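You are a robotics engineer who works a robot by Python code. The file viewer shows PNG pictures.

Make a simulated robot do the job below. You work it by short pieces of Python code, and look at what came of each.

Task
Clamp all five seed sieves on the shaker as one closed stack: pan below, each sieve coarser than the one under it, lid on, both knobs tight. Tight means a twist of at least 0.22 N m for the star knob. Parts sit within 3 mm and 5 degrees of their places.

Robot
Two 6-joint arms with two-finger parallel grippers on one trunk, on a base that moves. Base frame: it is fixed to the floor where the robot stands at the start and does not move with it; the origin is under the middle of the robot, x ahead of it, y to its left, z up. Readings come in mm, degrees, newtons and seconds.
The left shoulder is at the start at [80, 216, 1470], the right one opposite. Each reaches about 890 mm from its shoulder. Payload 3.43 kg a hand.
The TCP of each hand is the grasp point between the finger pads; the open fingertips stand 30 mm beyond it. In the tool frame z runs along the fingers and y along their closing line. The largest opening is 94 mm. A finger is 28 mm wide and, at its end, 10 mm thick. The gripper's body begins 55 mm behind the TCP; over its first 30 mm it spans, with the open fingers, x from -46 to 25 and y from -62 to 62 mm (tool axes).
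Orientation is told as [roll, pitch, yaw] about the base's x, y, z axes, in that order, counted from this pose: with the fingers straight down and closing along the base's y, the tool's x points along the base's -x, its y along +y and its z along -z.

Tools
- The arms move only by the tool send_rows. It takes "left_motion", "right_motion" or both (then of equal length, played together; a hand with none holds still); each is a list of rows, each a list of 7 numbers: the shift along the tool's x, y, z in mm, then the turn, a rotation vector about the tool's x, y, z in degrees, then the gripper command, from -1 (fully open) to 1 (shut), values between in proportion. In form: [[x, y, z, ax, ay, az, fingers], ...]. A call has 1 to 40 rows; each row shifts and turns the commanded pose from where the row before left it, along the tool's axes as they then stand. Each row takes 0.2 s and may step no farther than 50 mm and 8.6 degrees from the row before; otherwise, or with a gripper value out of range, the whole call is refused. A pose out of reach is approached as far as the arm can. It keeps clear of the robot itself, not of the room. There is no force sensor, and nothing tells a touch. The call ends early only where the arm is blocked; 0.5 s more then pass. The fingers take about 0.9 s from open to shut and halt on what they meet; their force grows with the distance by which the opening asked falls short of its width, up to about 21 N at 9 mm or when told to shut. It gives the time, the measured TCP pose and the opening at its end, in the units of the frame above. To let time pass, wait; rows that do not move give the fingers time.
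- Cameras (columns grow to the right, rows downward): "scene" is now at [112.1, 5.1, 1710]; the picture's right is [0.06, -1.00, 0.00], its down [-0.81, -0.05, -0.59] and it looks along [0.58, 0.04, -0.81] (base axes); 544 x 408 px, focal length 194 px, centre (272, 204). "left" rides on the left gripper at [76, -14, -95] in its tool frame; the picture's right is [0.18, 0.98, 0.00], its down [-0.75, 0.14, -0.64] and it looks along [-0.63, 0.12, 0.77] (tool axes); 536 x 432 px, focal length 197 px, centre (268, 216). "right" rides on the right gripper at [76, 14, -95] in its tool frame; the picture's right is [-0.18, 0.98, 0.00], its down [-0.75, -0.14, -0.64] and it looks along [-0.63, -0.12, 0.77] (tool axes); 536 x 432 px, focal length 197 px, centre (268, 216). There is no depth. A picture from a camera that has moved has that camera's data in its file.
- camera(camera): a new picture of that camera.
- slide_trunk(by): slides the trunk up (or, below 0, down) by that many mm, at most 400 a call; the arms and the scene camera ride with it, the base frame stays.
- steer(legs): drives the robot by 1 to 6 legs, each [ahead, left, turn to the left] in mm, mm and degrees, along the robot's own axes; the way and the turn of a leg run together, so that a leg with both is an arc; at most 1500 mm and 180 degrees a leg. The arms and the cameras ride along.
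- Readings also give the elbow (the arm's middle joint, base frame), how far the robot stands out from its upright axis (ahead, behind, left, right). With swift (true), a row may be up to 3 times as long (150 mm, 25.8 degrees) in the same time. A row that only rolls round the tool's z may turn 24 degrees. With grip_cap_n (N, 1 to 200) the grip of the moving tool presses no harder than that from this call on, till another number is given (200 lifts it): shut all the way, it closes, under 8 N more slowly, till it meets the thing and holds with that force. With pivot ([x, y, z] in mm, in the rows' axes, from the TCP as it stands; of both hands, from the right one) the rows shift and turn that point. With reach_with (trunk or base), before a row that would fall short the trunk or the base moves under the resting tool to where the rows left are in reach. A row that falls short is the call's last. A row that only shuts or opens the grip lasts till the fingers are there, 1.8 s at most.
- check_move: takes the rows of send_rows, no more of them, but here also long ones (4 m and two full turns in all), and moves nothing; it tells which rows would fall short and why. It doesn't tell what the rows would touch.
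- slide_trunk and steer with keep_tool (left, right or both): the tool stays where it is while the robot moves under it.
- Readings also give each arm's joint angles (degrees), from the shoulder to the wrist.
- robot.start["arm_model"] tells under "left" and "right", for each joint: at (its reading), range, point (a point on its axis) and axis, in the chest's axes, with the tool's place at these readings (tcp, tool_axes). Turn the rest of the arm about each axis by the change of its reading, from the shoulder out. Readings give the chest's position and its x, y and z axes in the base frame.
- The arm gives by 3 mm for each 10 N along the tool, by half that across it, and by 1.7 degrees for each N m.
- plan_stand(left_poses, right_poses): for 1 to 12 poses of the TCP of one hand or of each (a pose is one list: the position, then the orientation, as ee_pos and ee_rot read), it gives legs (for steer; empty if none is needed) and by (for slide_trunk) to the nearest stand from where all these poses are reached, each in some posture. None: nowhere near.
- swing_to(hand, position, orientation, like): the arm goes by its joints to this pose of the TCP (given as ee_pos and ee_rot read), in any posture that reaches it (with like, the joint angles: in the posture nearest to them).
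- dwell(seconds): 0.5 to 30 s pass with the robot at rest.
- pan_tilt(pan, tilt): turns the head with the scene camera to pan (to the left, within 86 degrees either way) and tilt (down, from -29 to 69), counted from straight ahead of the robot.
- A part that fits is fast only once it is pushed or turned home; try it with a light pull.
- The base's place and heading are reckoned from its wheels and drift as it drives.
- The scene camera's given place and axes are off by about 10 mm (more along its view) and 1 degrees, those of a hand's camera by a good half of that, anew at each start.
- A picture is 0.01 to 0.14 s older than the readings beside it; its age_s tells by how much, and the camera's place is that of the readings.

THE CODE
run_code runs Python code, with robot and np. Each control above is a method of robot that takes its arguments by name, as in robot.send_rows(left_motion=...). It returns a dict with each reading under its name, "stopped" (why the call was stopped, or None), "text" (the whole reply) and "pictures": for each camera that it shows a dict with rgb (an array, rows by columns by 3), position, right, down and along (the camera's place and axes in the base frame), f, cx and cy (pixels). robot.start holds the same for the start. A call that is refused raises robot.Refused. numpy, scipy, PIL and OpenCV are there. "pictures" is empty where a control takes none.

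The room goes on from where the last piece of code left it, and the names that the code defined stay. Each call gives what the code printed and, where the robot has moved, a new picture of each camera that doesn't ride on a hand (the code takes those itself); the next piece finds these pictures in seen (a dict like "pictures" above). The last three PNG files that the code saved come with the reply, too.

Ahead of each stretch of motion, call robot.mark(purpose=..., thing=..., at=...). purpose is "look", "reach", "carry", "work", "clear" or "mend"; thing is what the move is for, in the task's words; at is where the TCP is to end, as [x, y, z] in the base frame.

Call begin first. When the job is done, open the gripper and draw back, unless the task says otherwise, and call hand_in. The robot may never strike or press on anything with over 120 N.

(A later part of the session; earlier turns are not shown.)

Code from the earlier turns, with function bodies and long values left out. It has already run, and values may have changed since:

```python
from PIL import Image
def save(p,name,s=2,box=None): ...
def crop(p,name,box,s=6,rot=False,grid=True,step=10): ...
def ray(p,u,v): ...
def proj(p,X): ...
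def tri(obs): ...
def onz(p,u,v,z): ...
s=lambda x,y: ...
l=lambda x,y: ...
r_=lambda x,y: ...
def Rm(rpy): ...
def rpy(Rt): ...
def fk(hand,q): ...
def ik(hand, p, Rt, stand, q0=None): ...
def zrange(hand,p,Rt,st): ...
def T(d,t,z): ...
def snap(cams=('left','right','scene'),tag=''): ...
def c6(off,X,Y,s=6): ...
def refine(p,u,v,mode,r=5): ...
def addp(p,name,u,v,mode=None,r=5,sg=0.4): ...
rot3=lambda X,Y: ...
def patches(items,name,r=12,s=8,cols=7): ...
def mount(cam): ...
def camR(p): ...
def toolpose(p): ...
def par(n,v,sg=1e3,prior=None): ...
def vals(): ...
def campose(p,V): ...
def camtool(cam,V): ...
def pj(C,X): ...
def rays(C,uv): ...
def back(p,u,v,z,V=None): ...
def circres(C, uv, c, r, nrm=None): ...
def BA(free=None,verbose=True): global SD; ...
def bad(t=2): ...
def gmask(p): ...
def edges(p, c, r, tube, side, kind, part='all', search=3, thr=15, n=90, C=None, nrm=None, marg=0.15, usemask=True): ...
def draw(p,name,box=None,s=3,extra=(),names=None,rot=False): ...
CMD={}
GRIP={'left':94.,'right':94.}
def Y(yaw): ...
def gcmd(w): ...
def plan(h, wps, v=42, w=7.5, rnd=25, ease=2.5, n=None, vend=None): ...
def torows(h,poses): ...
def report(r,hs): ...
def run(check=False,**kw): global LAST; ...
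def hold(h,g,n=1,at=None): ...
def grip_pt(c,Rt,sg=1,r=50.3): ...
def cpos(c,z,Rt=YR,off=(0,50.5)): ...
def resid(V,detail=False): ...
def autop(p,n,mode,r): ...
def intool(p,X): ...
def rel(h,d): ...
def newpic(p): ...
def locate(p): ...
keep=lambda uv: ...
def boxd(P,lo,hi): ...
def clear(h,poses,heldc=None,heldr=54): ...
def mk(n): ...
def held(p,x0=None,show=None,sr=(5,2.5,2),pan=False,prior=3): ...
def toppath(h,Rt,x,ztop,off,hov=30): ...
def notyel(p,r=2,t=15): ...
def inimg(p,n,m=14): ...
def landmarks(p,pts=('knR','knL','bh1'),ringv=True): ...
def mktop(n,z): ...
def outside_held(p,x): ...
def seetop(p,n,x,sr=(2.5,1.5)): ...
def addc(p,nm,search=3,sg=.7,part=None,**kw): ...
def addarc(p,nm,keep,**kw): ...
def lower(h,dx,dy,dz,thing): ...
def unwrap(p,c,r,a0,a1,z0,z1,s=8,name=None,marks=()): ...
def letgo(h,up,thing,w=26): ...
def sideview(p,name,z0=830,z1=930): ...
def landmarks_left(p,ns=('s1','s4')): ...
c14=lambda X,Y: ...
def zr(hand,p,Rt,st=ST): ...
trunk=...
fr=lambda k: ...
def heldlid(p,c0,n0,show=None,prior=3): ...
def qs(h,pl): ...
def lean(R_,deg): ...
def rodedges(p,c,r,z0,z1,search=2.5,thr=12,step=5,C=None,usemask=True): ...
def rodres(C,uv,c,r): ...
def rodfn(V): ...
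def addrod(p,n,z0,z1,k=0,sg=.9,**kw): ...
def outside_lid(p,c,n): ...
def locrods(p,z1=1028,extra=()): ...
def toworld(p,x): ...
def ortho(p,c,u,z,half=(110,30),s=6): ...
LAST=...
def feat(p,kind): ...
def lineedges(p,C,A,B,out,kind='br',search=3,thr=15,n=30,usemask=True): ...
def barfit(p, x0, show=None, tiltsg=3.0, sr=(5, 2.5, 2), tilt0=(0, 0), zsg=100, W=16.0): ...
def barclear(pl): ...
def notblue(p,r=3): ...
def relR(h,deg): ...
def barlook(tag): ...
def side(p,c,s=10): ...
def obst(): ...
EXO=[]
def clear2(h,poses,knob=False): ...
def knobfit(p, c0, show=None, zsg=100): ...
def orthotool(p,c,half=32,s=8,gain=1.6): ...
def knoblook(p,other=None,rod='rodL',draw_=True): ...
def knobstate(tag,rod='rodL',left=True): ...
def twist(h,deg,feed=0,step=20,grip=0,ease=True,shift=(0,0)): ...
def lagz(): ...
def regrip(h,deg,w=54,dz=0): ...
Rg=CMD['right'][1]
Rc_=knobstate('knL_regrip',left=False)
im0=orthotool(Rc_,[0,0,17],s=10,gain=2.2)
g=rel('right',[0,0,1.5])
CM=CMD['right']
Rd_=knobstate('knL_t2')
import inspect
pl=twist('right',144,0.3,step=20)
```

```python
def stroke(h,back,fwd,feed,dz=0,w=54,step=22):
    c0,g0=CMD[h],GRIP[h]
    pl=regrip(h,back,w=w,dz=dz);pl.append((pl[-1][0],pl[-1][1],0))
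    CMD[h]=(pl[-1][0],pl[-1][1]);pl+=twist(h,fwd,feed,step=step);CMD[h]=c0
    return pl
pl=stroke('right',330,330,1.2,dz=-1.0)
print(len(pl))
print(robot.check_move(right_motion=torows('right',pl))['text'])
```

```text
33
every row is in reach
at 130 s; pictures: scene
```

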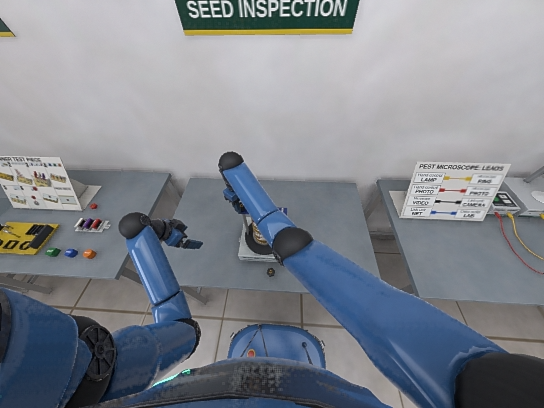

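```python
robot.mark(purpose='work',thing='left star knob',at=[672.8,398.4,1084.8])
run(right=pl,swift=True)
print(lagz(),LAST['right_joint angles'],LAST['right_width'])
p=knobstate('k2')
```

```text
t 138.3 stopped None chest [213.2, 24.3, 1467.0]
right cmd [ 672.8  398.4 1084.8] [   0.    0. -102.] dpos [0.8 0.4 1.9] drot [-0.22, -0.06, -0.4] w 39.0 q [-38.0, 50.3, 0.0, 51.3, -0.2, -101.8, 163.0]
0.4 [-38.0, 50.3, 0.0, 51.3, -0.2, -101.8, 163.0] 39.0
bush [-0.45, -0.26, 15.59] 0.42 [48, 48] [0.02, 0.14]
corr [-0.28, -0.11, 0.2, -0.02, -0.15, -0.01] [0.42, 0.6, 0.42, 0.1, 0.08, 0.11] rod in tool [0.94, 0.34, 23.3]
at 138 s; pictures: scene, a.png, c.png
```

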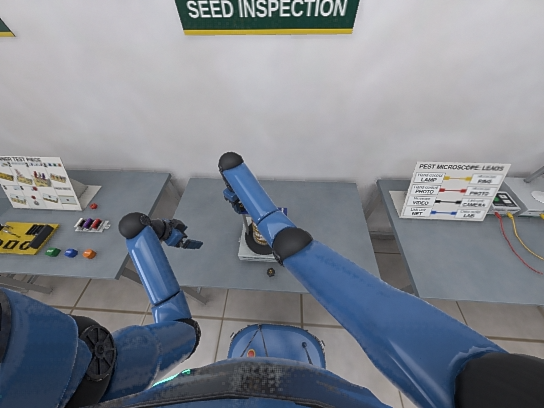

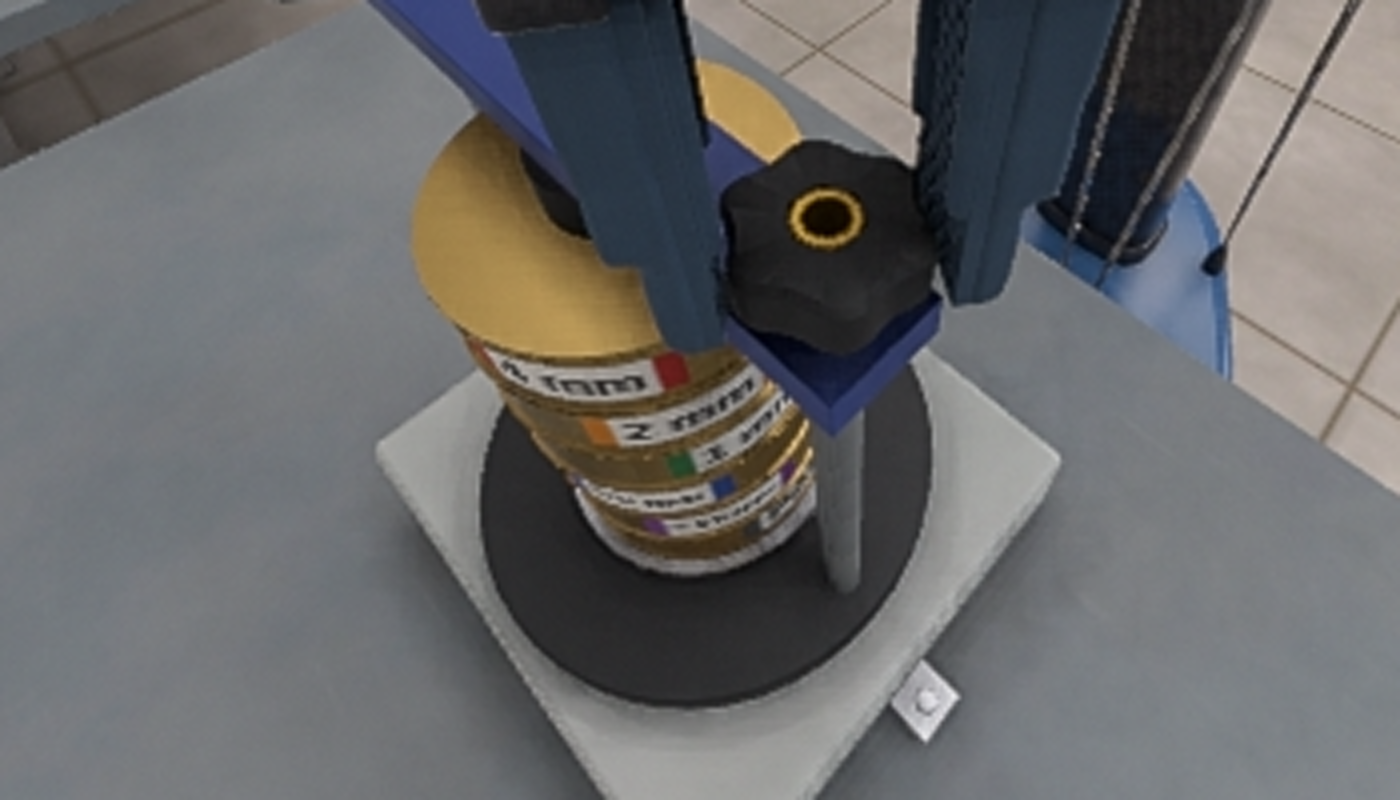

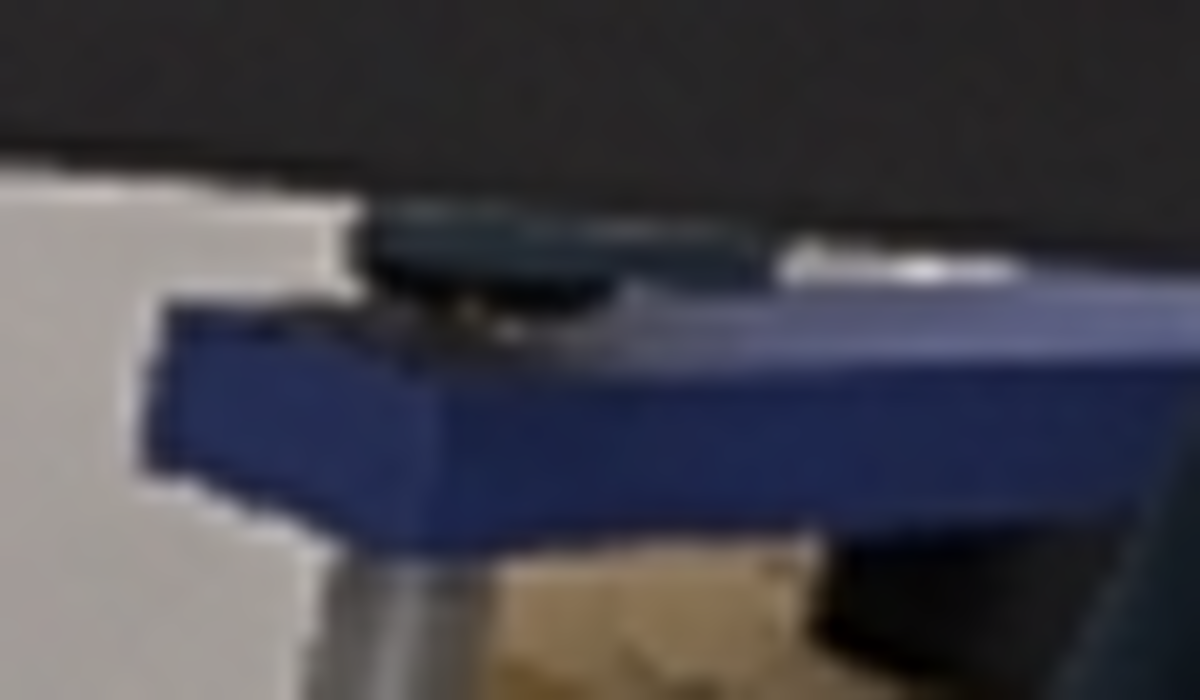

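```python
robot.mark(purpose='work',thing='left star knob',at=[672.8,398.4,1083.7])
pl=stroke('right',300,300,1.1,dz=0)
run(right=pl,swift=True)
print(lagz(),LAST['right_joint angles'],LAST['right_width'])
p=knobstate('k3')
```

```text
t 145.5 stopped None chest [213.5, 26.3, 1467.4]
right cmd [ 672.8  398.4 1083.7] [   0.    0. -102.] dpos [0.8 0.4 0.5] drot [0.22, 0.06, -0.3] w 39.0 q [-37.9, 50.1, 0.0, 51.7, 0.0, -101.7, 162.9]
0.3 [-37.9, 50.1, 0.0, 51.7, 0.0, -101.7, 162.9] 39.0
bush [-1.36, -0.24, 15.71] 0.41 [48, 48] [0.02, 0.12]
corr [-0.13, 0.55, 0.42, 0.02, -0.07, -0.0] [0.42, 0.6, 0.42, 0.1, 0.08, 0.11] rod in tool [0.3, 0.46, 22.13]
at 145 s; pictures: scene, a.png, c.png
```

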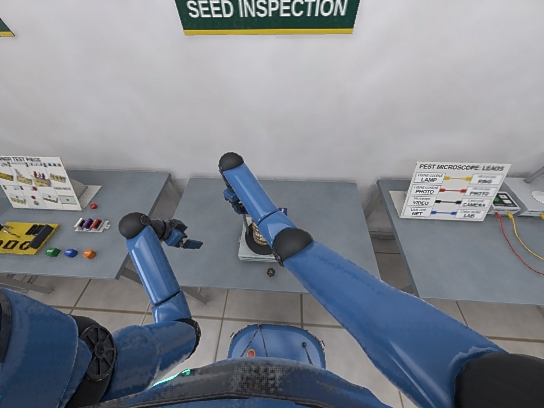

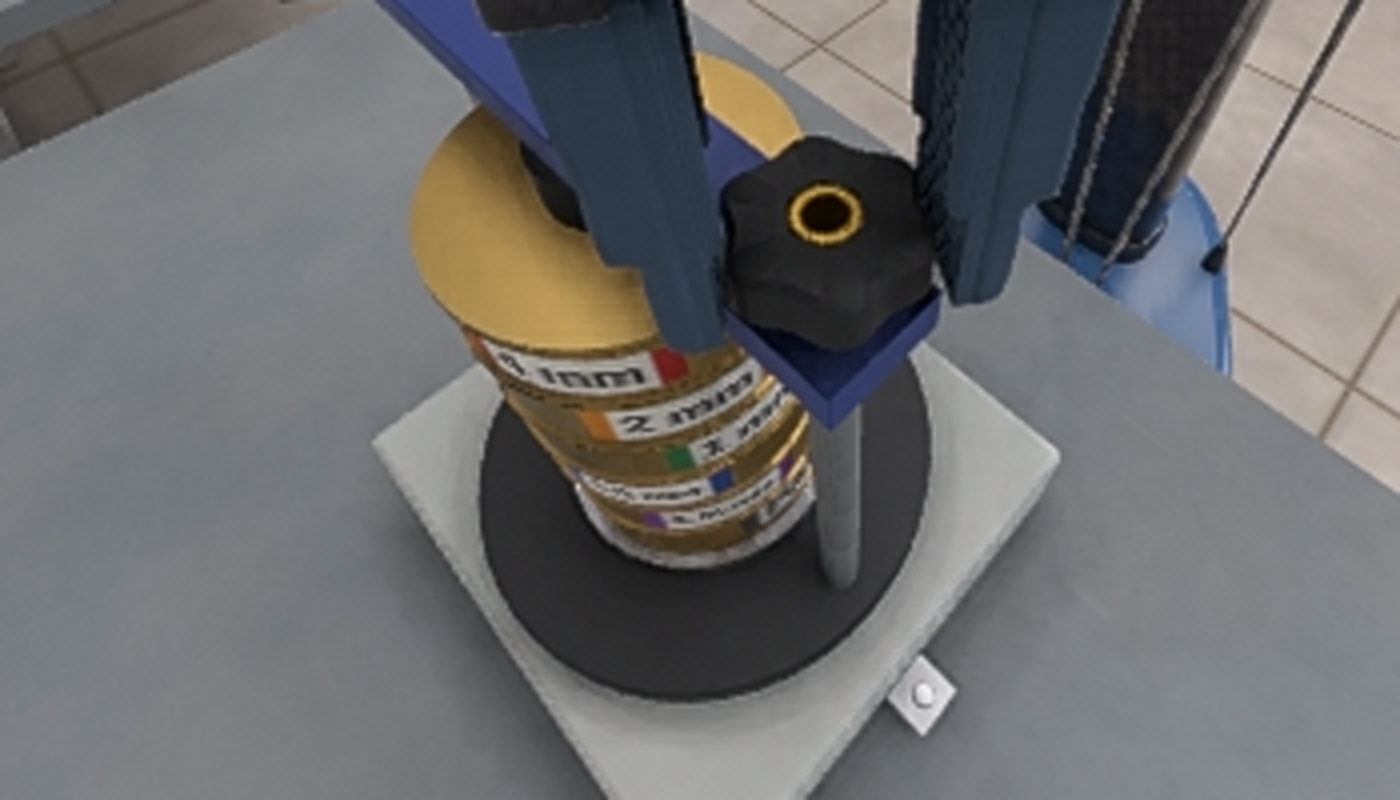

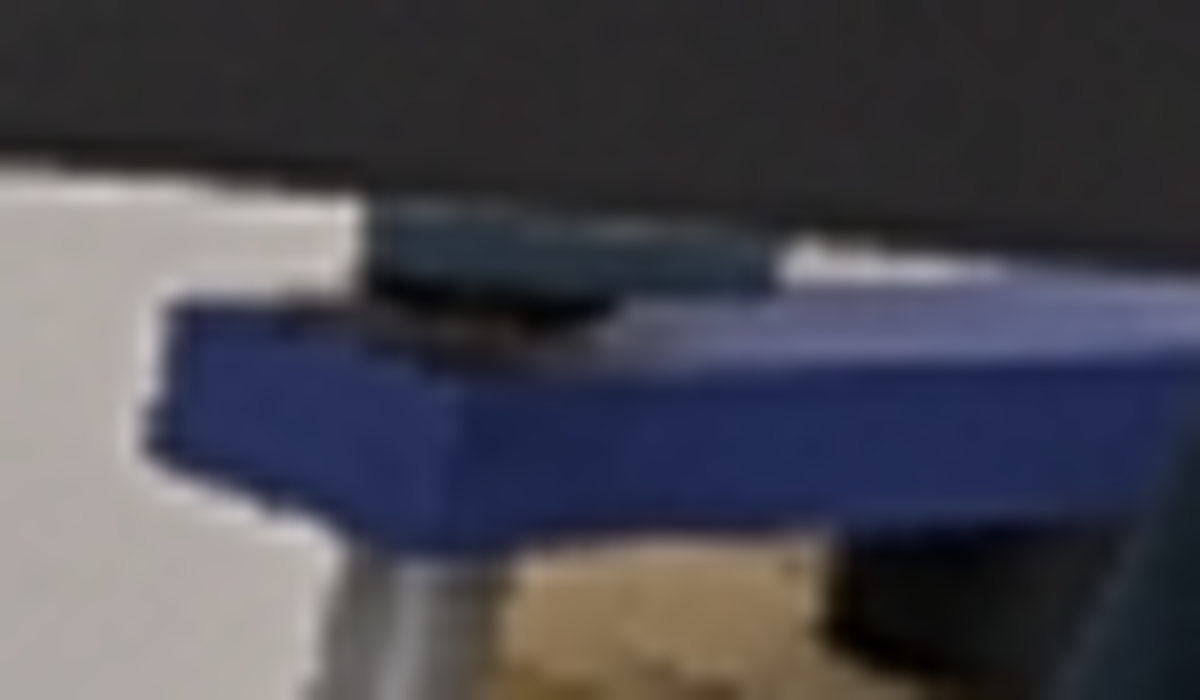

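```python
robot.mark(purpose='work',thing='left star knob',at=[672.8,398.4,1082.6])
pl=stroke('right',300,300,1.1,dz=0)
run(right=pl,swift=True)
print(lagz(),LAST['right_joint angles'],LAST['right_width'])
p=knobstate('k4')
```

```text
t 152.9 stopped None chest [213.7, 26.4, 1467.4]
right cmd [ 672.8  398.4 1082.6] [   0.    0. -102.] dpos [0.5 1.9 1.6] drot [-0.12, -0.08, -0.1] w 39.0 q [-38.0, 50.2, 0.0, 51.0, -0.1, -101.3, 162.9]
0.1 [-38.0, 50.2, 0.0, 51.0, -0.1, -101.3, 162.9] 39.0
bush [-1.95, -0.29, 14.85] 0.43 [48, 48] [0.04, 0.17]
corr [-0.29, 0.38, 0.23, 0.02, -0.06, -0.01] [0.42, 0.59, 0.41, 0.1, 0.08, 0.11] rod in tool [-0.29, 0.5, 19.8]
at 153 s; pictures: scene, a.png, c.png
```

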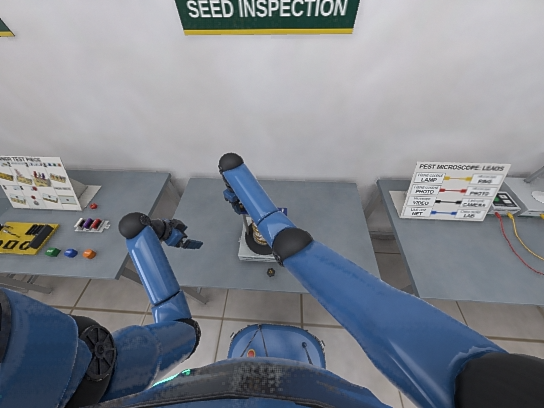

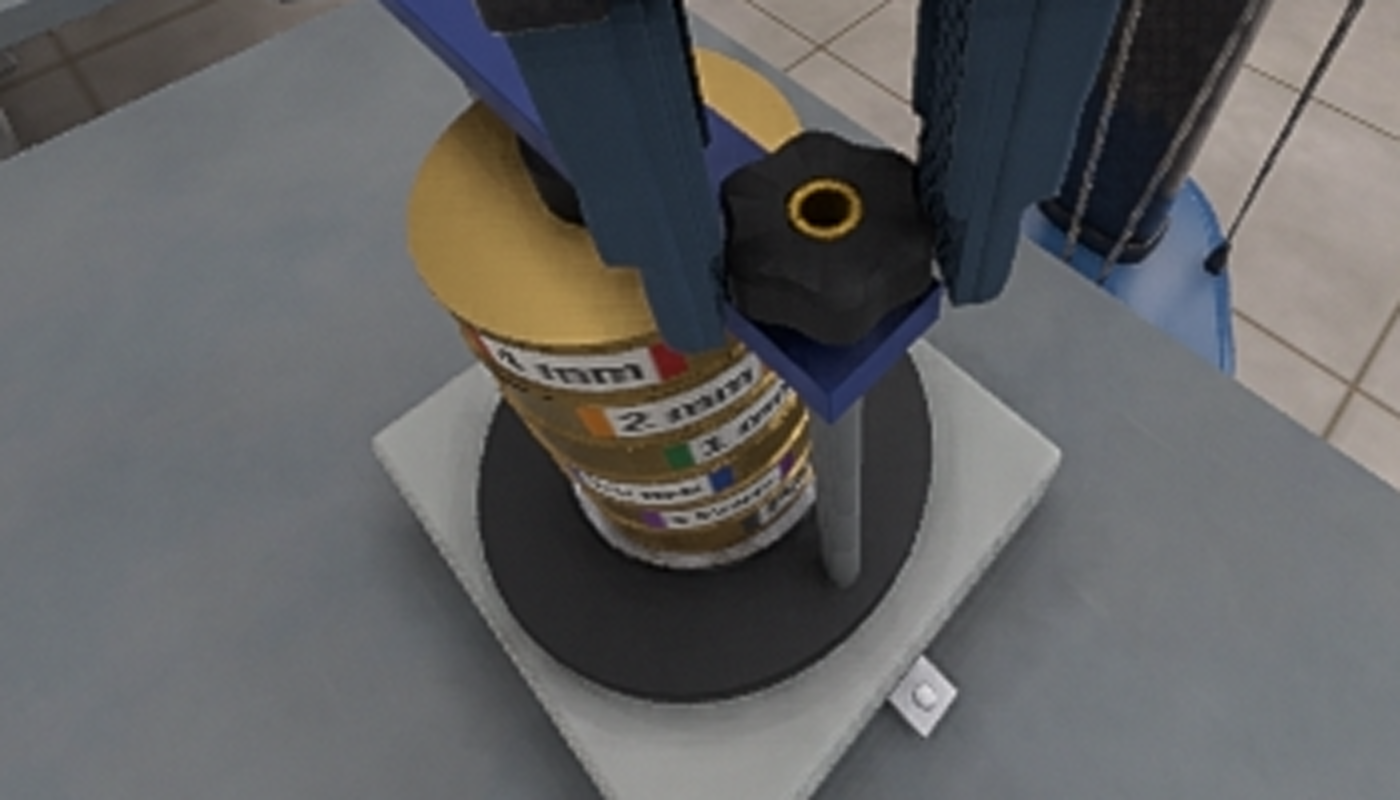

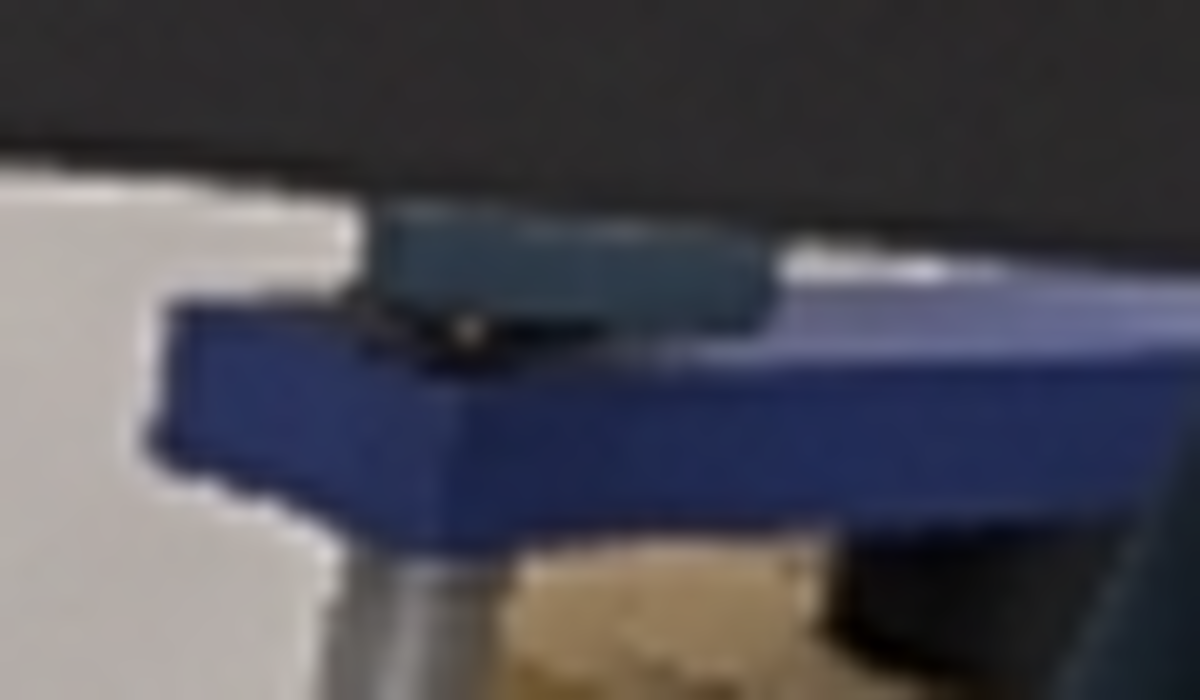

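```python
robot.mark(purpose='work',thing='left star knob',at=[672.8,398.4,1082.4])
pl=stroke('right',300,120,0.3,dz=-0.2,step=15)
run(right=pl,swift=True)
print(lagz(),LAST['right_joint angles'],LAST['right_width'])
p=knobstate('k5')
```

```text
t 159.5 stopped None chest [212.7, 27.0, 1465.4]
right cmd [ 672.8  398.4 1082.5] [ 0.  0. 78.] dpos [0.7 0.7 0.9] drot [0.0, -0.0, -0.0] w 39.0 q [-37.9, 50.3, 0.0, 51.0, 0.0, -101.3, -17.4]
0.0 [-37.9, 50.3, 0.0, 51.0, 0.0, -101.3, -17.4] 39.0
bush [-0.15, -0.07, 15.09] 0.28 [48, 48] [0.07, 0.01]
corr [0.4, -0.04, -1.38, -0.02, -0.07, -0.0] [0.3, 0.36, 0.3, 0.09, 0.08, 0.12] rod in tool [0.68, -0.36, 20.07]
at 159 s; pictures: scene, a.png, c.png
```

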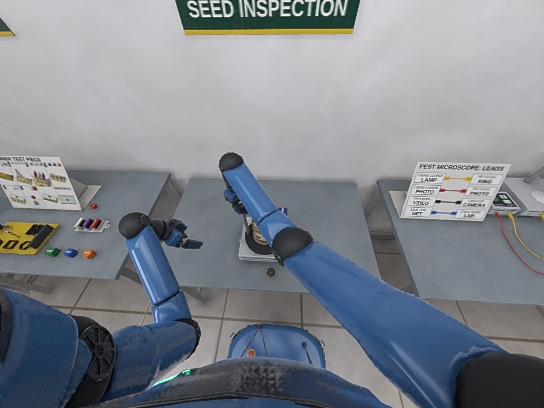

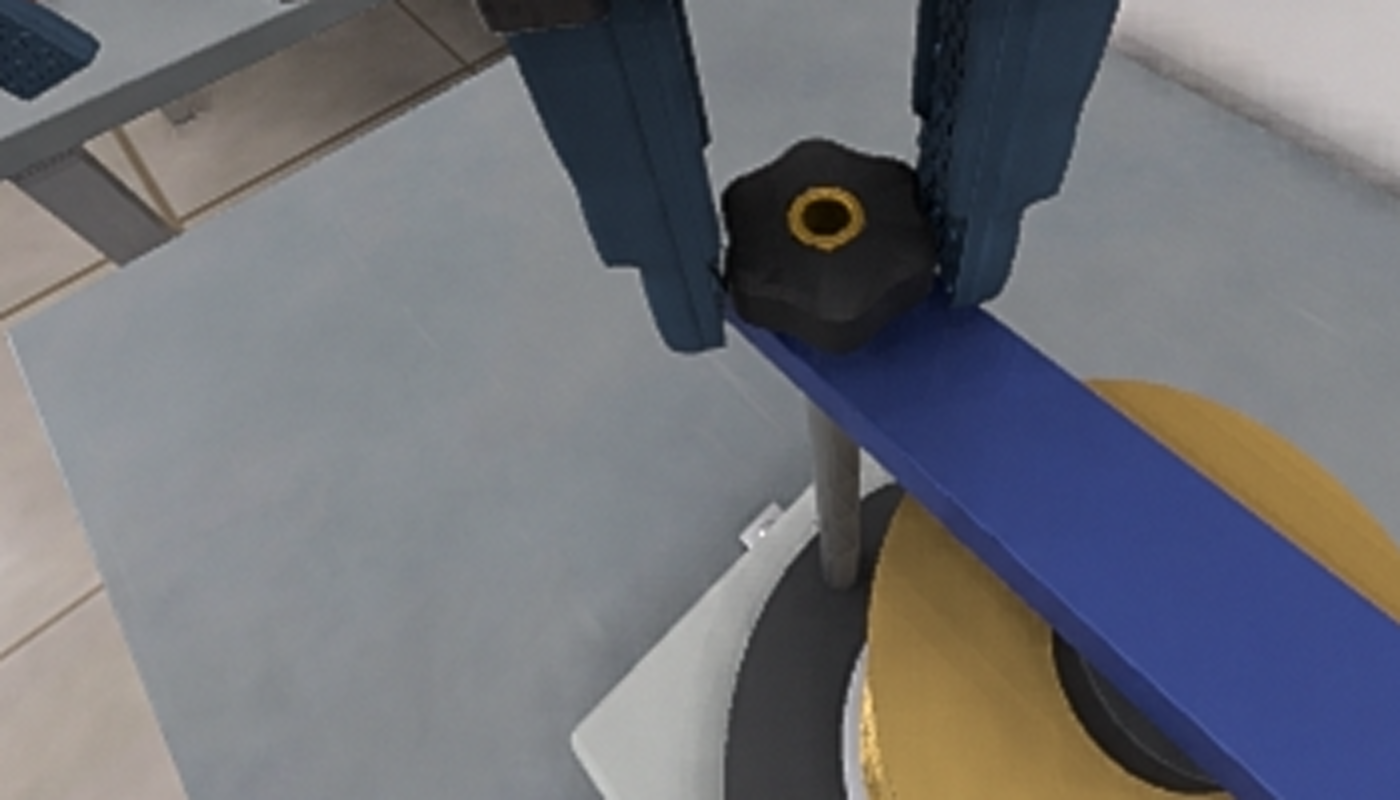

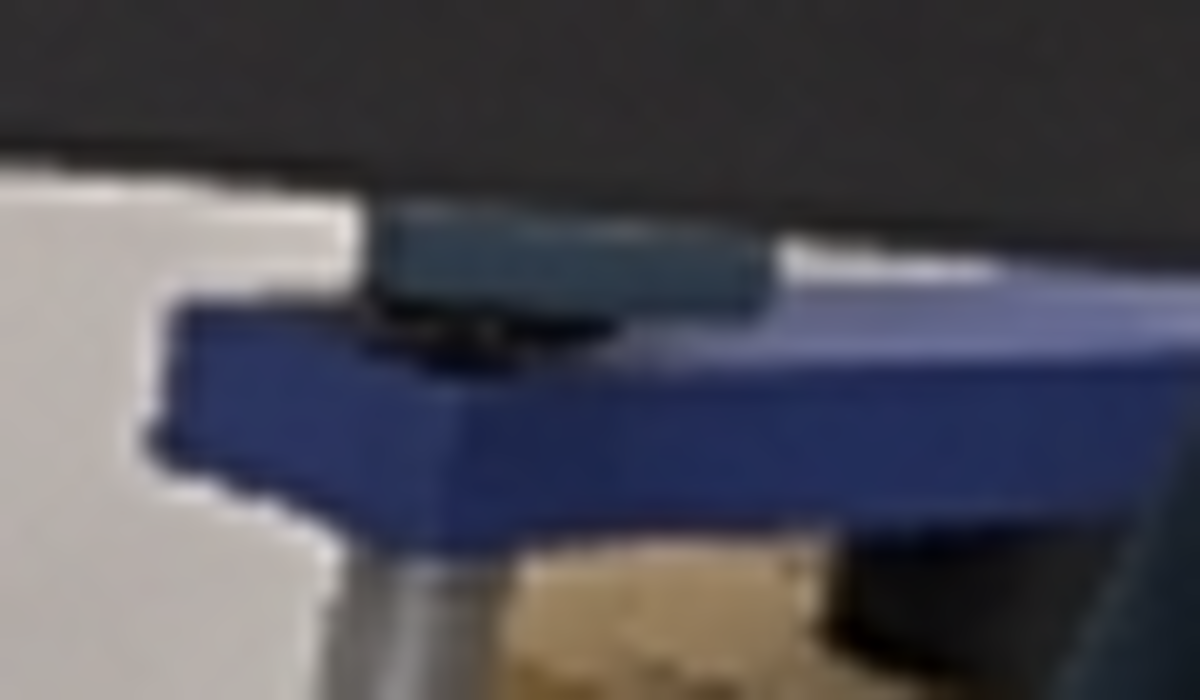

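```python
run(right=twist('right',75,0.2,step=15),swift=True)
print(lagz(),LAST['right_joint angles'],LAST['right_width'])
p=knobstate('k6')
```

```text
t 161.0 stopped None chest [213.2, 25.4, 1466.8]
right cmd [ 672.8  398.4 1082.3] [0. 0. 3.] dpos [ 2.5  1.2 -0. ] drot [0.0, -0.0, 0.4] w 39.0 q [-37.9, 50.2, 0.0, 51.0, 0.0, -101.2, 57.2]
-0.4 [-37.9, 50.2, 0.0, 51.0, 0.0, -101.2, 57.2] 39.0
bush [0.2, -0.1, 14.57] 0.3 [48, 48] [0.09, 0.05]
corr [0.05, 0.11, 0.13, 0.03, -0.03, 0.0] [0.52, 0.6, 0.59, 0.09, 0.09, 0.12] rod in tool [0.4, 0.37, 20.07]
at 161 s; pictures: scene, a.png, c.png
```

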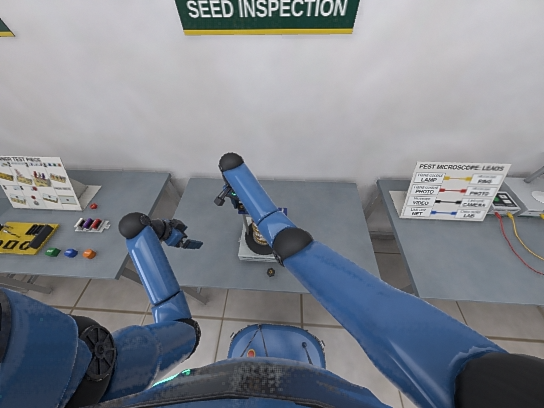

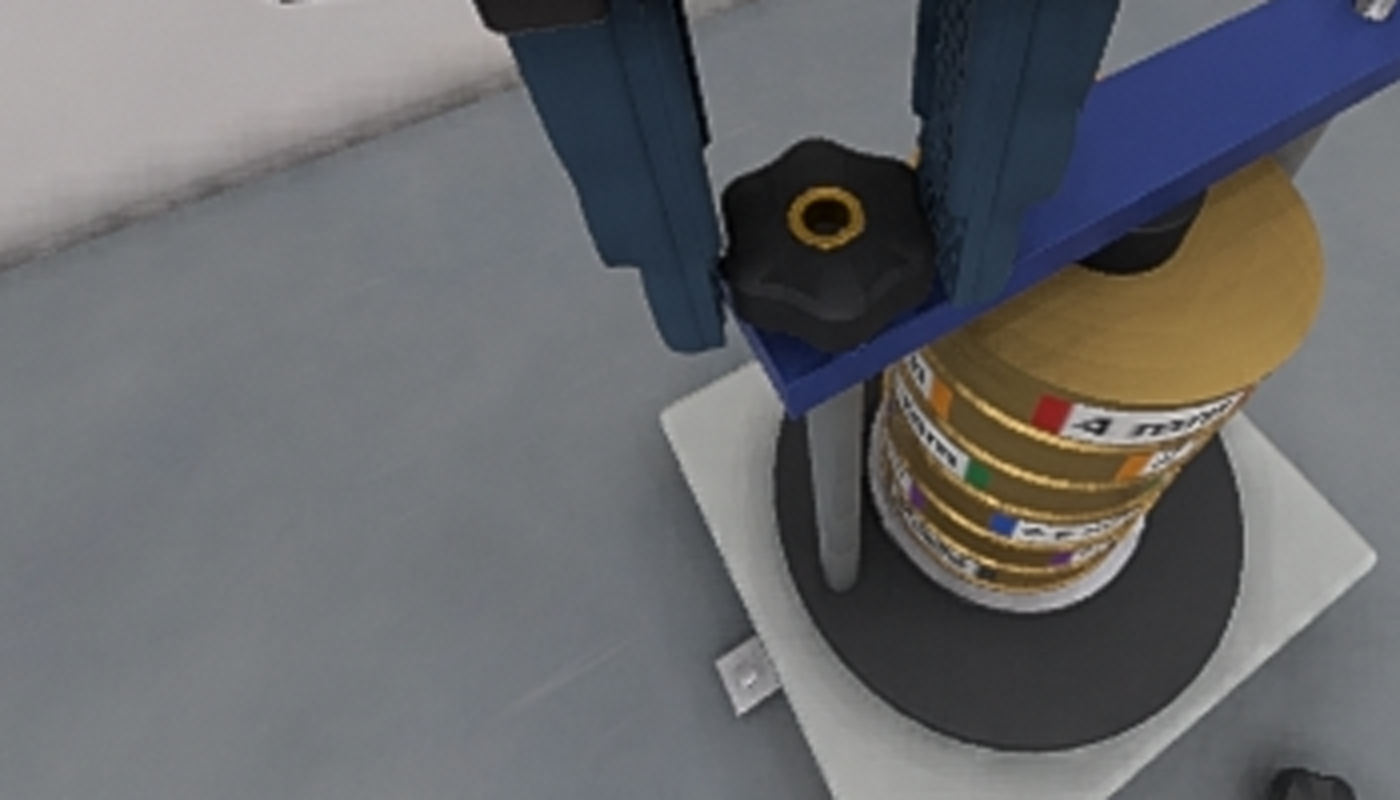

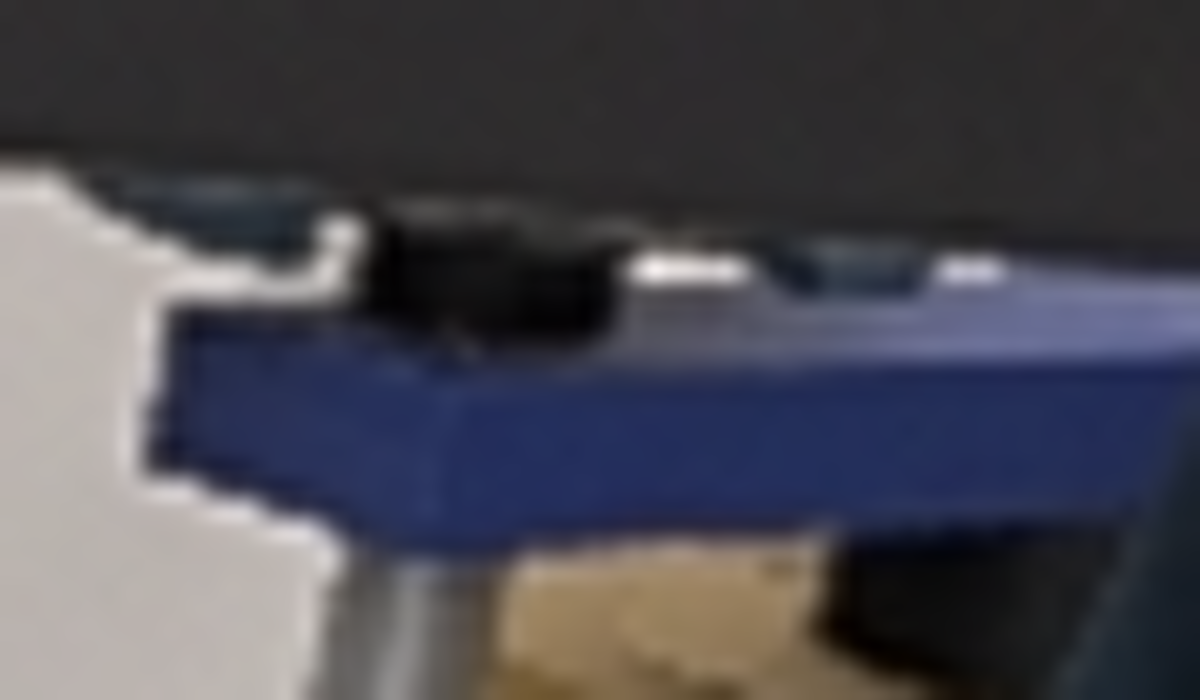

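```python
run(right=twist('right',45,0.1,step=12),swift=True)
print(lagz(),LAST['right_joint angles'],LAST['right_width'])
p=knobstate('k7')
```

```text
t 162.7 stopped None chest [213.0, 25.5, 1466.7]
right cmd [ 672.8  398.4 1082.2] [  0.   0. -42.] dpos [0.6 0.3 0.4] drot [-0.07, 0.07, 0.9] w 34.1 q [-37.9, 50.2, 0.0, 51.0, 0.1, -101.3, 101.7]
-0.9 [-37.9, 50.2, 0.0, 51.0, 0.1, -101.3, 101.7] 34.1
bush [-0.99, -0.25, 14.72] 0.32 [48, 48] [0.09, 0.08]
corr [-0.17, -0.12, 0.27, 0.04, -0.1, -0.01] [0.53, 0.63, 0.5, 0.09, 0.09, 0.11] rod in tool [-0.52, 0.46, 19.61]
at 163 s; pictures: scene, a.png, c.png
```

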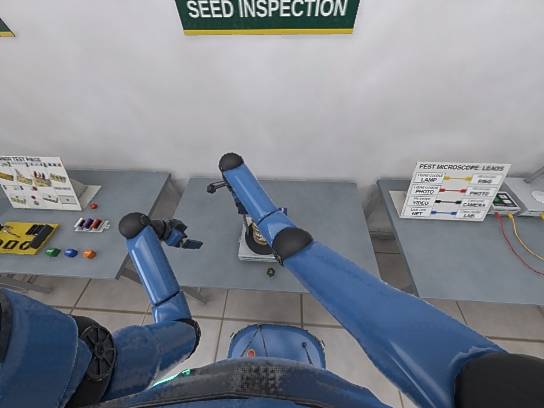

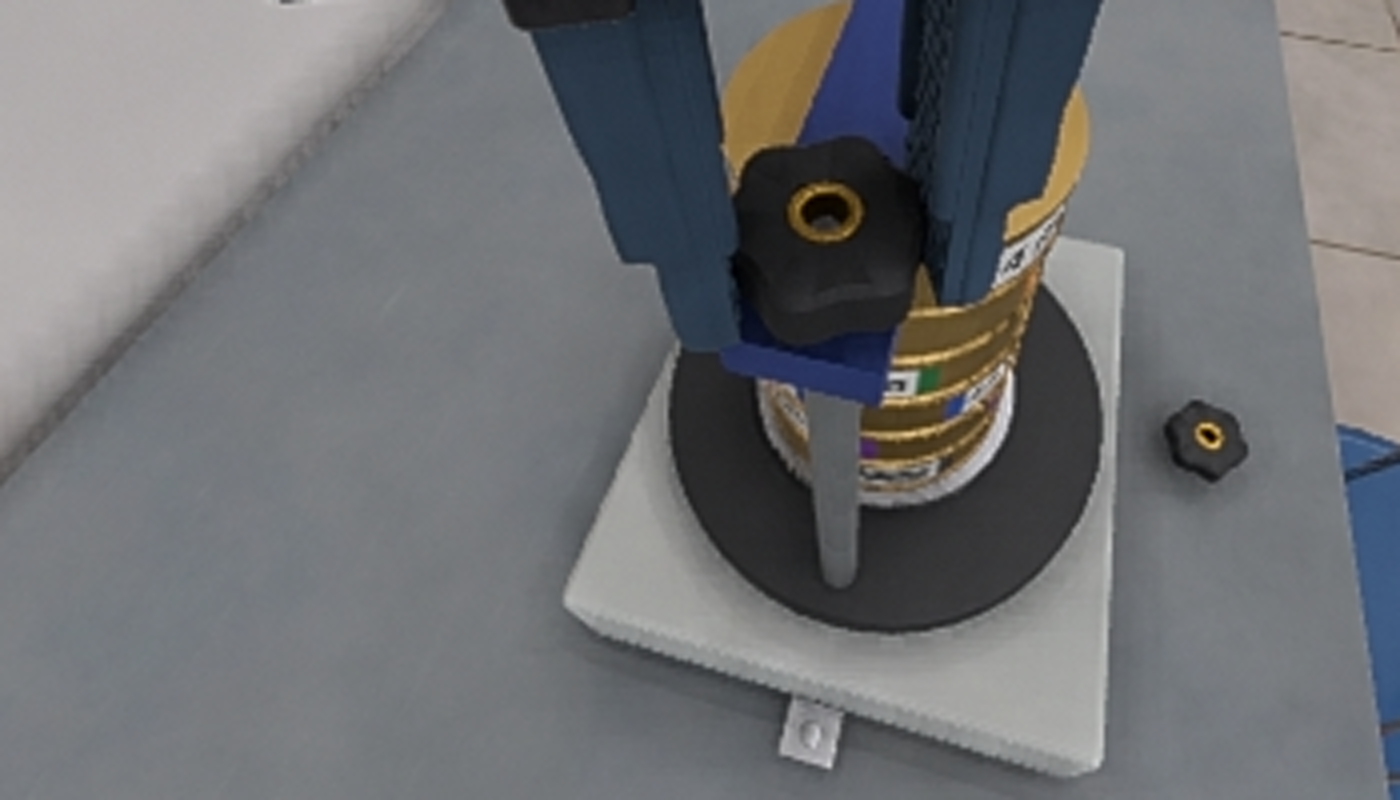

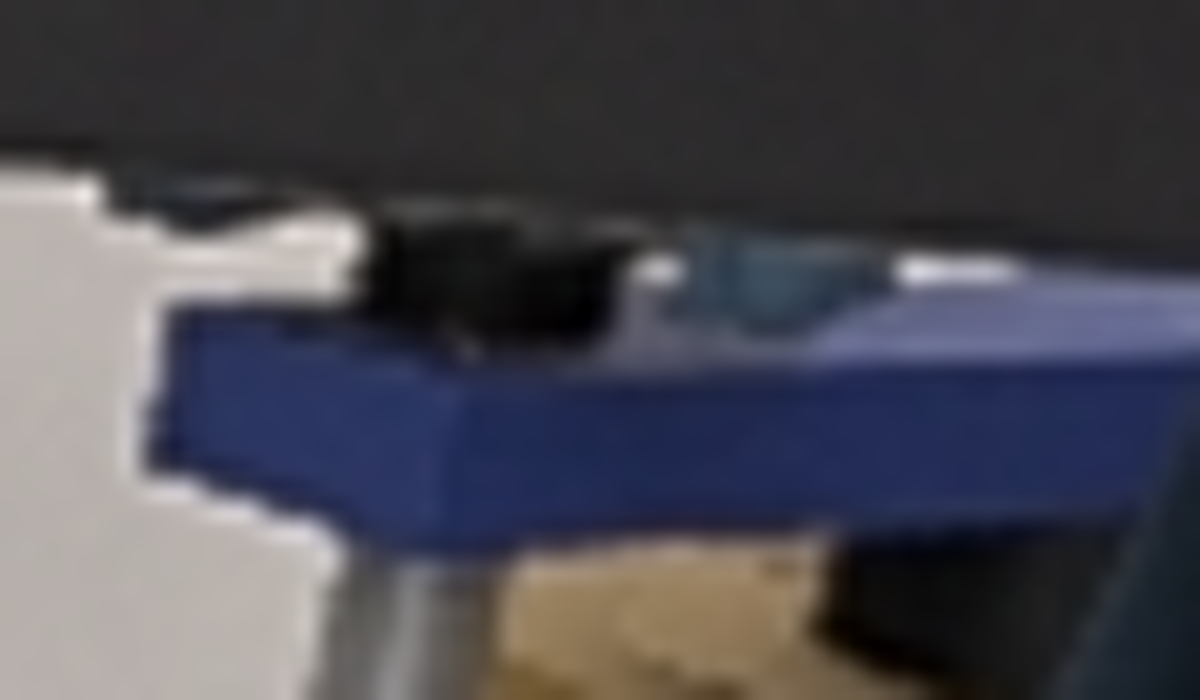

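```python
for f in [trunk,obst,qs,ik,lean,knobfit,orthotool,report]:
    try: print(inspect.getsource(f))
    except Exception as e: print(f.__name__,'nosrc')
print(len(EXO), {k:np.round(v,1).tolist() for k,v in vals().items() if k.startswith('p_') or k in('ring','t_lid')})
print(LAST['text'])
```

```text
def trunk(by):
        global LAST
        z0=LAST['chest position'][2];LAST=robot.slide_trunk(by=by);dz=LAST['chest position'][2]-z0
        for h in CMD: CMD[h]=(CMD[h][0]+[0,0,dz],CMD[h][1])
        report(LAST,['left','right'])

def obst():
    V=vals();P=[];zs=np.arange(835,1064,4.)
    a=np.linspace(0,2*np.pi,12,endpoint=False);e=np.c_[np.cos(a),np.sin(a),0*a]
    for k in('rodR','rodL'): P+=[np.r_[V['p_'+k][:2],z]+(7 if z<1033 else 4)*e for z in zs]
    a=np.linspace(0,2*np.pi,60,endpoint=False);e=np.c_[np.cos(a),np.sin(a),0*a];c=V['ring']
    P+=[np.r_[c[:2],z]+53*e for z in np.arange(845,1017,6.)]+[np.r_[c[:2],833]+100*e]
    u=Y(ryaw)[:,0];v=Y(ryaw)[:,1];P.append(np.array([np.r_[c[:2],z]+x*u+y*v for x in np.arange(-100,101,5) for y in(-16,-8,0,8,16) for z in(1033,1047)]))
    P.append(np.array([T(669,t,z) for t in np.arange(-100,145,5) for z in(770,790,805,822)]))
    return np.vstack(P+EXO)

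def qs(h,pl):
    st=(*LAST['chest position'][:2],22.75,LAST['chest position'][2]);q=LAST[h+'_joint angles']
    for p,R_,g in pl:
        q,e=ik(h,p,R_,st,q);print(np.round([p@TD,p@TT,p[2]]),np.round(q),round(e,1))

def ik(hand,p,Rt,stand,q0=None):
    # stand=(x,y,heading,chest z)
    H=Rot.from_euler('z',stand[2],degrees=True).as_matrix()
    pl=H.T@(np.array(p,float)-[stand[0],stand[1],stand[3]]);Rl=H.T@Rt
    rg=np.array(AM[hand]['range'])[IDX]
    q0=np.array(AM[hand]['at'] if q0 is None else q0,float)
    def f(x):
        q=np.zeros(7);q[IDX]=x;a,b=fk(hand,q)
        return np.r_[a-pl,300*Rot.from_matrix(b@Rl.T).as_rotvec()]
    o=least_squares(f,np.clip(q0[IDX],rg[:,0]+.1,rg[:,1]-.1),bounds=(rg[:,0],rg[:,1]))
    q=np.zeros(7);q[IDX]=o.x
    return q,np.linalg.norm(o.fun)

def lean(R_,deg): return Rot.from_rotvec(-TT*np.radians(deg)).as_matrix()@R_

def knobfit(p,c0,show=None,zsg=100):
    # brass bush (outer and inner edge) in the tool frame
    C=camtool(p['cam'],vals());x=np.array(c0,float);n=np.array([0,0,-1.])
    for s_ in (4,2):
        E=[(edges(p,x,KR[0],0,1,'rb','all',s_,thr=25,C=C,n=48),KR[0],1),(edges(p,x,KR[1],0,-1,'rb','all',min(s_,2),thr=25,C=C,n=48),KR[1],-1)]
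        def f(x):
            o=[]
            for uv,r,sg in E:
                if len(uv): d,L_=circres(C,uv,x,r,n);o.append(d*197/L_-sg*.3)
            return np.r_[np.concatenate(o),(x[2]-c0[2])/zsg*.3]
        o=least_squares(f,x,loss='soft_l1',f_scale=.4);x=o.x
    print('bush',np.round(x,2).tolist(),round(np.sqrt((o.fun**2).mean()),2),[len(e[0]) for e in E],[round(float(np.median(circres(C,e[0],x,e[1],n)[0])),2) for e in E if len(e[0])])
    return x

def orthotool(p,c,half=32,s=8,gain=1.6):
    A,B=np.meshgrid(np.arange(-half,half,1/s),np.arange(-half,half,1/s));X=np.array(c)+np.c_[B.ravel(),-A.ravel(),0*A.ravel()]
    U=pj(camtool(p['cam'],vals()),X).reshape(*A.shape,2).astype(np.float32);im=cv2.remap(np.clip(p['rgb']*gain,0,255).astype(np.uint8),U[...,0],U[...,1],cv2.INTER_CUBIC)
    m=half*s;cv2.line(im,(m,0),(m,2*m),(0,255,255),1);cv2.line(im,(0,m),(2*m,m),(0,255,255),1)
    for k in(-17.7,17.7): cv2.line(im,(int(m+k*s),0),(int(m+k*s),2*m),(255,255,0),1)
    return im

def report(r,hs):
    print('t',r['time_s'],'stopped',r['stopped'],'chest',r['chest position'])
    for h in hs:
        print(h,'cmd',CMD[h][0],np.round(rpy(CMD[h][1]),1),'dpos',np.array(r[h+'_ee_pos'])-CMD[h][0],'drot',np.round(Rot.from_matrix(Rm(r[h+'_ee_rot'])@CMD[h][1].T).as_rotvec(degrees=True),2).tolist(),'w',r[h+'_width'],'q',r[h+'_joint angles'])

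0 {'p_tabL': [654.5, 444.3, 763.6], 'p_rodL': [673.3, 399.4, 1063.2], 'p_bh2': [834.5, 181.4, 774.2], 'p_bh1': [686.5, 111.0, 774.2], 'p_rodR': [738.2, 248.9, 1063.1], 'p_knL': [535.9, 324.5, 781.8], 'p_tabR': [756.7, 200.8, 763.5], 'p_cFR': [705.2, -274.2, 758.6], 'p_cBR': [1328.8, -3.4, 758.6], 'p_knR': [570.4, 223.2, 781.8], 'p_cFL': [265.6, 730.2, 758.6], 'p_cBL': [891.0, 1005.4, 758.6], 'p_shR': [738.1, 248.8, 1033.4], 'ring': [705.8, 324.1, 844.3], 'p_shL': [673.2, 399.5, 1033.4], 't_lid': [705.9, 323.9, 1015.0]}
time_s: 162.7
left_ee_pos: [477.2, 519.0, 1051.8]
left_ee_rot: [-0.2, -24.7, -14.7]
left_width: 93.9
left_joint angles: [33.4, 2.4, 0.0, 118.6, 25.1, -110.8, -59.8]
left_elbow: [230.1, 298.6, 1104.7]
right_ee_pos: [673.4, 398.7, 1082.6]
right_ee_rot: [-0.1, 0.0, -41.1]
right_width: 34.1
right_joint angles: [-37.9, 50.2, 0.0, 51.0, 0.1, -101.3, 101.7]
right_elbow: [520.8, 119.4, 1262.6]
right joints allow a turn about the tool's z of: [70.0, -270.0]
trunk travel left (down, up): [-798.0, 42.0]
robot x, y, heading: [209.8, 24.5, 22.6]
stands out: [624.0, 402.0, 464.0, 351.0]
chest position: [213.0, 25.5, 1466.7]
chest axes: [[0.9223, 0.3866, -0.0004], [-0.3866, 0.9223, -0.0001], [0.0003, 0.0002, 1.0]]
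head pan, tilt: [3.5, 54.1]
at 163 s; pictures: none, as the robot has not moved
```

```python
V=vals();a=np.linspace(0,2*np.pi,24,endpoint=False);e=np.c_[np.cos(a),np.sin(a),0*a]
EXO.append(np.vstack([np.r_[V['p_rodL'][:2],z]+r*e for z,r in((1056,20),(1062,20),(1068,18),(1068,8))]))
c0=CMD['right'];g0=GRIP['right'];cz=LAST['chest position'][2]
kR=V['p_knR'].copy();OFF=np.array([.4,1.0,.8])
CMD['right']=(c0[0]+[0,0,37],c0[1]);GRIP['right']=54;LAST['chest position'][2]=cz+37
for yw in (39,99):
    hov=np.r_[kR[:2],845]-OFF
    pl=plan('right',[(T(690,62,1115),Y(-42+(yw+42)*.25),54),(T(618,0,1010),Y(-42+(yw+42)*.65),52),(np.r_[kR[:2],890]-OFF,Y(yw),50),(hov,Y(yw),50)],v=60,w=14,rnd=50)
    print(yw,len(pl));clear2('right',pl+[(np.r_[kR[:2],796]-OFF,Y(yw),50)]);qs('right',pl[::2]+[(np.r_[kR[:2],796]-OFF,Y(yw),50)])
print('at rodR')
for z in (1105,1094,1082):
    qs('right',[(np.r_[V['p_rodR'][:2],z],Y(yw),0) for yw in (99,150,200,208)])
CMD['right']=c0;GRIP['right']=g0;LAST['chest position'][2]=cz
```

```text
39 10
clearance {'body': (28, 10), 'upper': (51, 10), 'fing': (17, 2), 'cam': (119, 10)}
[ 766.   99. 1119.] [ -38.   47.    0.   56.    0. -103.  101.] 0.0
[ 692.   61. 1109.] [ -40.   32.    0.   82.    0. -114.   84.] 0.0
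[ 635.   15. 1035.] [ -40.   17.    0.   92.    0. -109.   60.] 0.0
[614. -11. 938.] [-39.  11.   0.  84.   0. -95.  34.] 0.0
[612. -18. 855.] [-39.  12.   0.  67.   0. -79.  22.] 0.0
[612. -18. 795.] [-39.  18.   0.  47.   0. -65.  22.] 0.0
99 14
clearance {'body': (17, 14), 'upper': (39, 10), 'fing': (12, 14), 'cam': (81, 14)}
[ 769.  101. 1119.] [ -38.   48.    0.   54.    0. -103.  100.] 0.0
[ 719.   76. 1116.] [ -39.   38.    0.   74.    0. -112.   81.] 0.0
[ 673.   47. 1090.] [ -40.   27.    0.   87.    0. -114.   56.] 0.0
[ 640.   19. 1042.] [ -40.   19.    0.   92.    0. -110.   30.] 0.0
[617.  -3. 989.] [ -40.   12.    0.   91.    0. -103.    4.] 0.0
[614. -13. 926.] [-39.  10.   0.  82.   0. -93. -22.] 0.0
[612. -18. 855.] [-39.  12.   0.  67.   0. -79. -38.] 0.0
[612. -18. 795.] [-39.  18.   0.  47.   0. -65. -38.] 0.0
at rodR
[ 777.  -59. 1105.] [ -24.   33.    0.   79.    0. -113.  -52.] 0.0
[ 777.  -59. 1105.] [ -24.   33.    0.   79.    0. -113. -103.] 0.0
[ 777.  -59. 1105.] [ -24.   33.    0.   79.    0. -113. -153.] 0.0
[ 777.  -59. 1105.] [ -24.   33.    0.   79.    0. -113. -161.] 0.0
[ 777.  -59. 1094.] [ -24.   33.    0.   78.    0. -111.  -52.] 0.0
[ 777.  -59. 1094.] [ -24.   33.    0.   78.    0. -111. -103.] 0.0
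[ 777.  -59. 1094.] [ -24.   33.    0.   78.    0. -111. -153.] 0.0
[ 777.  -59. 1094.] [ -24.   33.    0.   78.    0. -111. -161.] 0.0
[ 777.  -59. 1082.] [ -24.   32.    0.   77.    0. -109.  -52.] 0.0
[ 777.  -59. 1082.] [ -24.   32.    0.   77.    0. -109. -103.] 0.0
[ 777.  -59. 1082.] [ -24.   32.    0.   77.    0. -109. -153.] 0.0
[ 777.  -59. 1082.] [ -24.   32.    0.   77.    0. -109. -161.] 0.0
at 163 s; pictures: none, as the robot has not moved
```

```python
robot.mark(purpose='clear',thing='left star knob',at=[672.8,398.4,1119])
p_,R_=CMD['right']
run(right=[(p_,R_,54)])
trunk(37)
yw=39;hov=np.r_[kR[:2],845]-OFF
pl=plan('right',[(T(690,62,1115),lean(Y(-42+(yw+42)*.25),7),54),(T(618,0,1010),lean(Y(-42+(yw+42)*.65),3),52),(np.r_[kR[:2],890]-OFF,Y(yw),50),(hov,Y(yw),50)],v=46,w=8,rnd=50)
clear2('right',pl);run(right=pl,check=True)
robot.mark(purpose='reach',thing='right star knob',at=[float(kR[0]),float(kR[1]),796])
run(right=pl)
P=snap(('right','left'),'kr0');p=P['right']
g=intool(p,kR);print('pred',np.round(g,2))
x=knobfit(p,g,zsg=.5)
crop(p,'a.png',(130,60,480,300),4,rot=True)
Image.fromarray(orthotool(p,x+[0,0,2.5]*np.ones(3),s=10,gain=2.2)).save('b.png')
crop(P['left'],'c.png',(100,180,330,350),5,rot=True)
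```

```text
t 164.1 stopped None chest [212.8, 25.5, 1466.7]
right cmd [ 672.8  398.4 1082.2] [  0.   0. -42.] dpos [0.2 0.4 0.8] drot [-0.22, 0.06, -0.1] w 54.2 q [-37.9, 50.3, 0.0, 50.9, 0.1, -101.3, 102.8]
t 165.2 stopped None chest [213.0, 27.0, 1499.5]
left cmd [ 475.8  517.  1082.8] [  0. -25. -15.] dpos [2.2 2.7 4.5] drot [-0.36, 0.41, -0.01] w 93.9 q [33.4, 2.6, 0.0, 118.9, 25.2, -111.2, -59.6]
right cmd [ 672.8  398.4 1115. ] [  0.   0. -42.] dpos [1.2 1.2 5.4] drot [-0.14, -0.01, -0.1] w 54.2 q [-37.9, 50.3, 0.0, 51.4, 0.1, -101.7, 102.8]
clearance {'body': (63, 9), 'upper': (64, 10), 'fing': (17, 0), 'cam': (121, 0)}
14 every row is in reach
t 168.9 stopped None chest [212.5, 26.5, 1499.6]
right cmd [570.  222.2 844.2] [ 0.  0. 39.] dpos [ 1.7 -0.4  4.2] drot [0.06, -0.08, 0.0] w 50.2 q [-38.3, 12.0, 0.0, 66.5, -0.1, -78.3, 22.1]
pred [-0.8  1.  67. ]
bush [-1.18, 0.77, 67.63] 0.13 [48, 48] [0.15, -0.2]
at 169 s; pictures: scene, a.png, b.png, c.png
```

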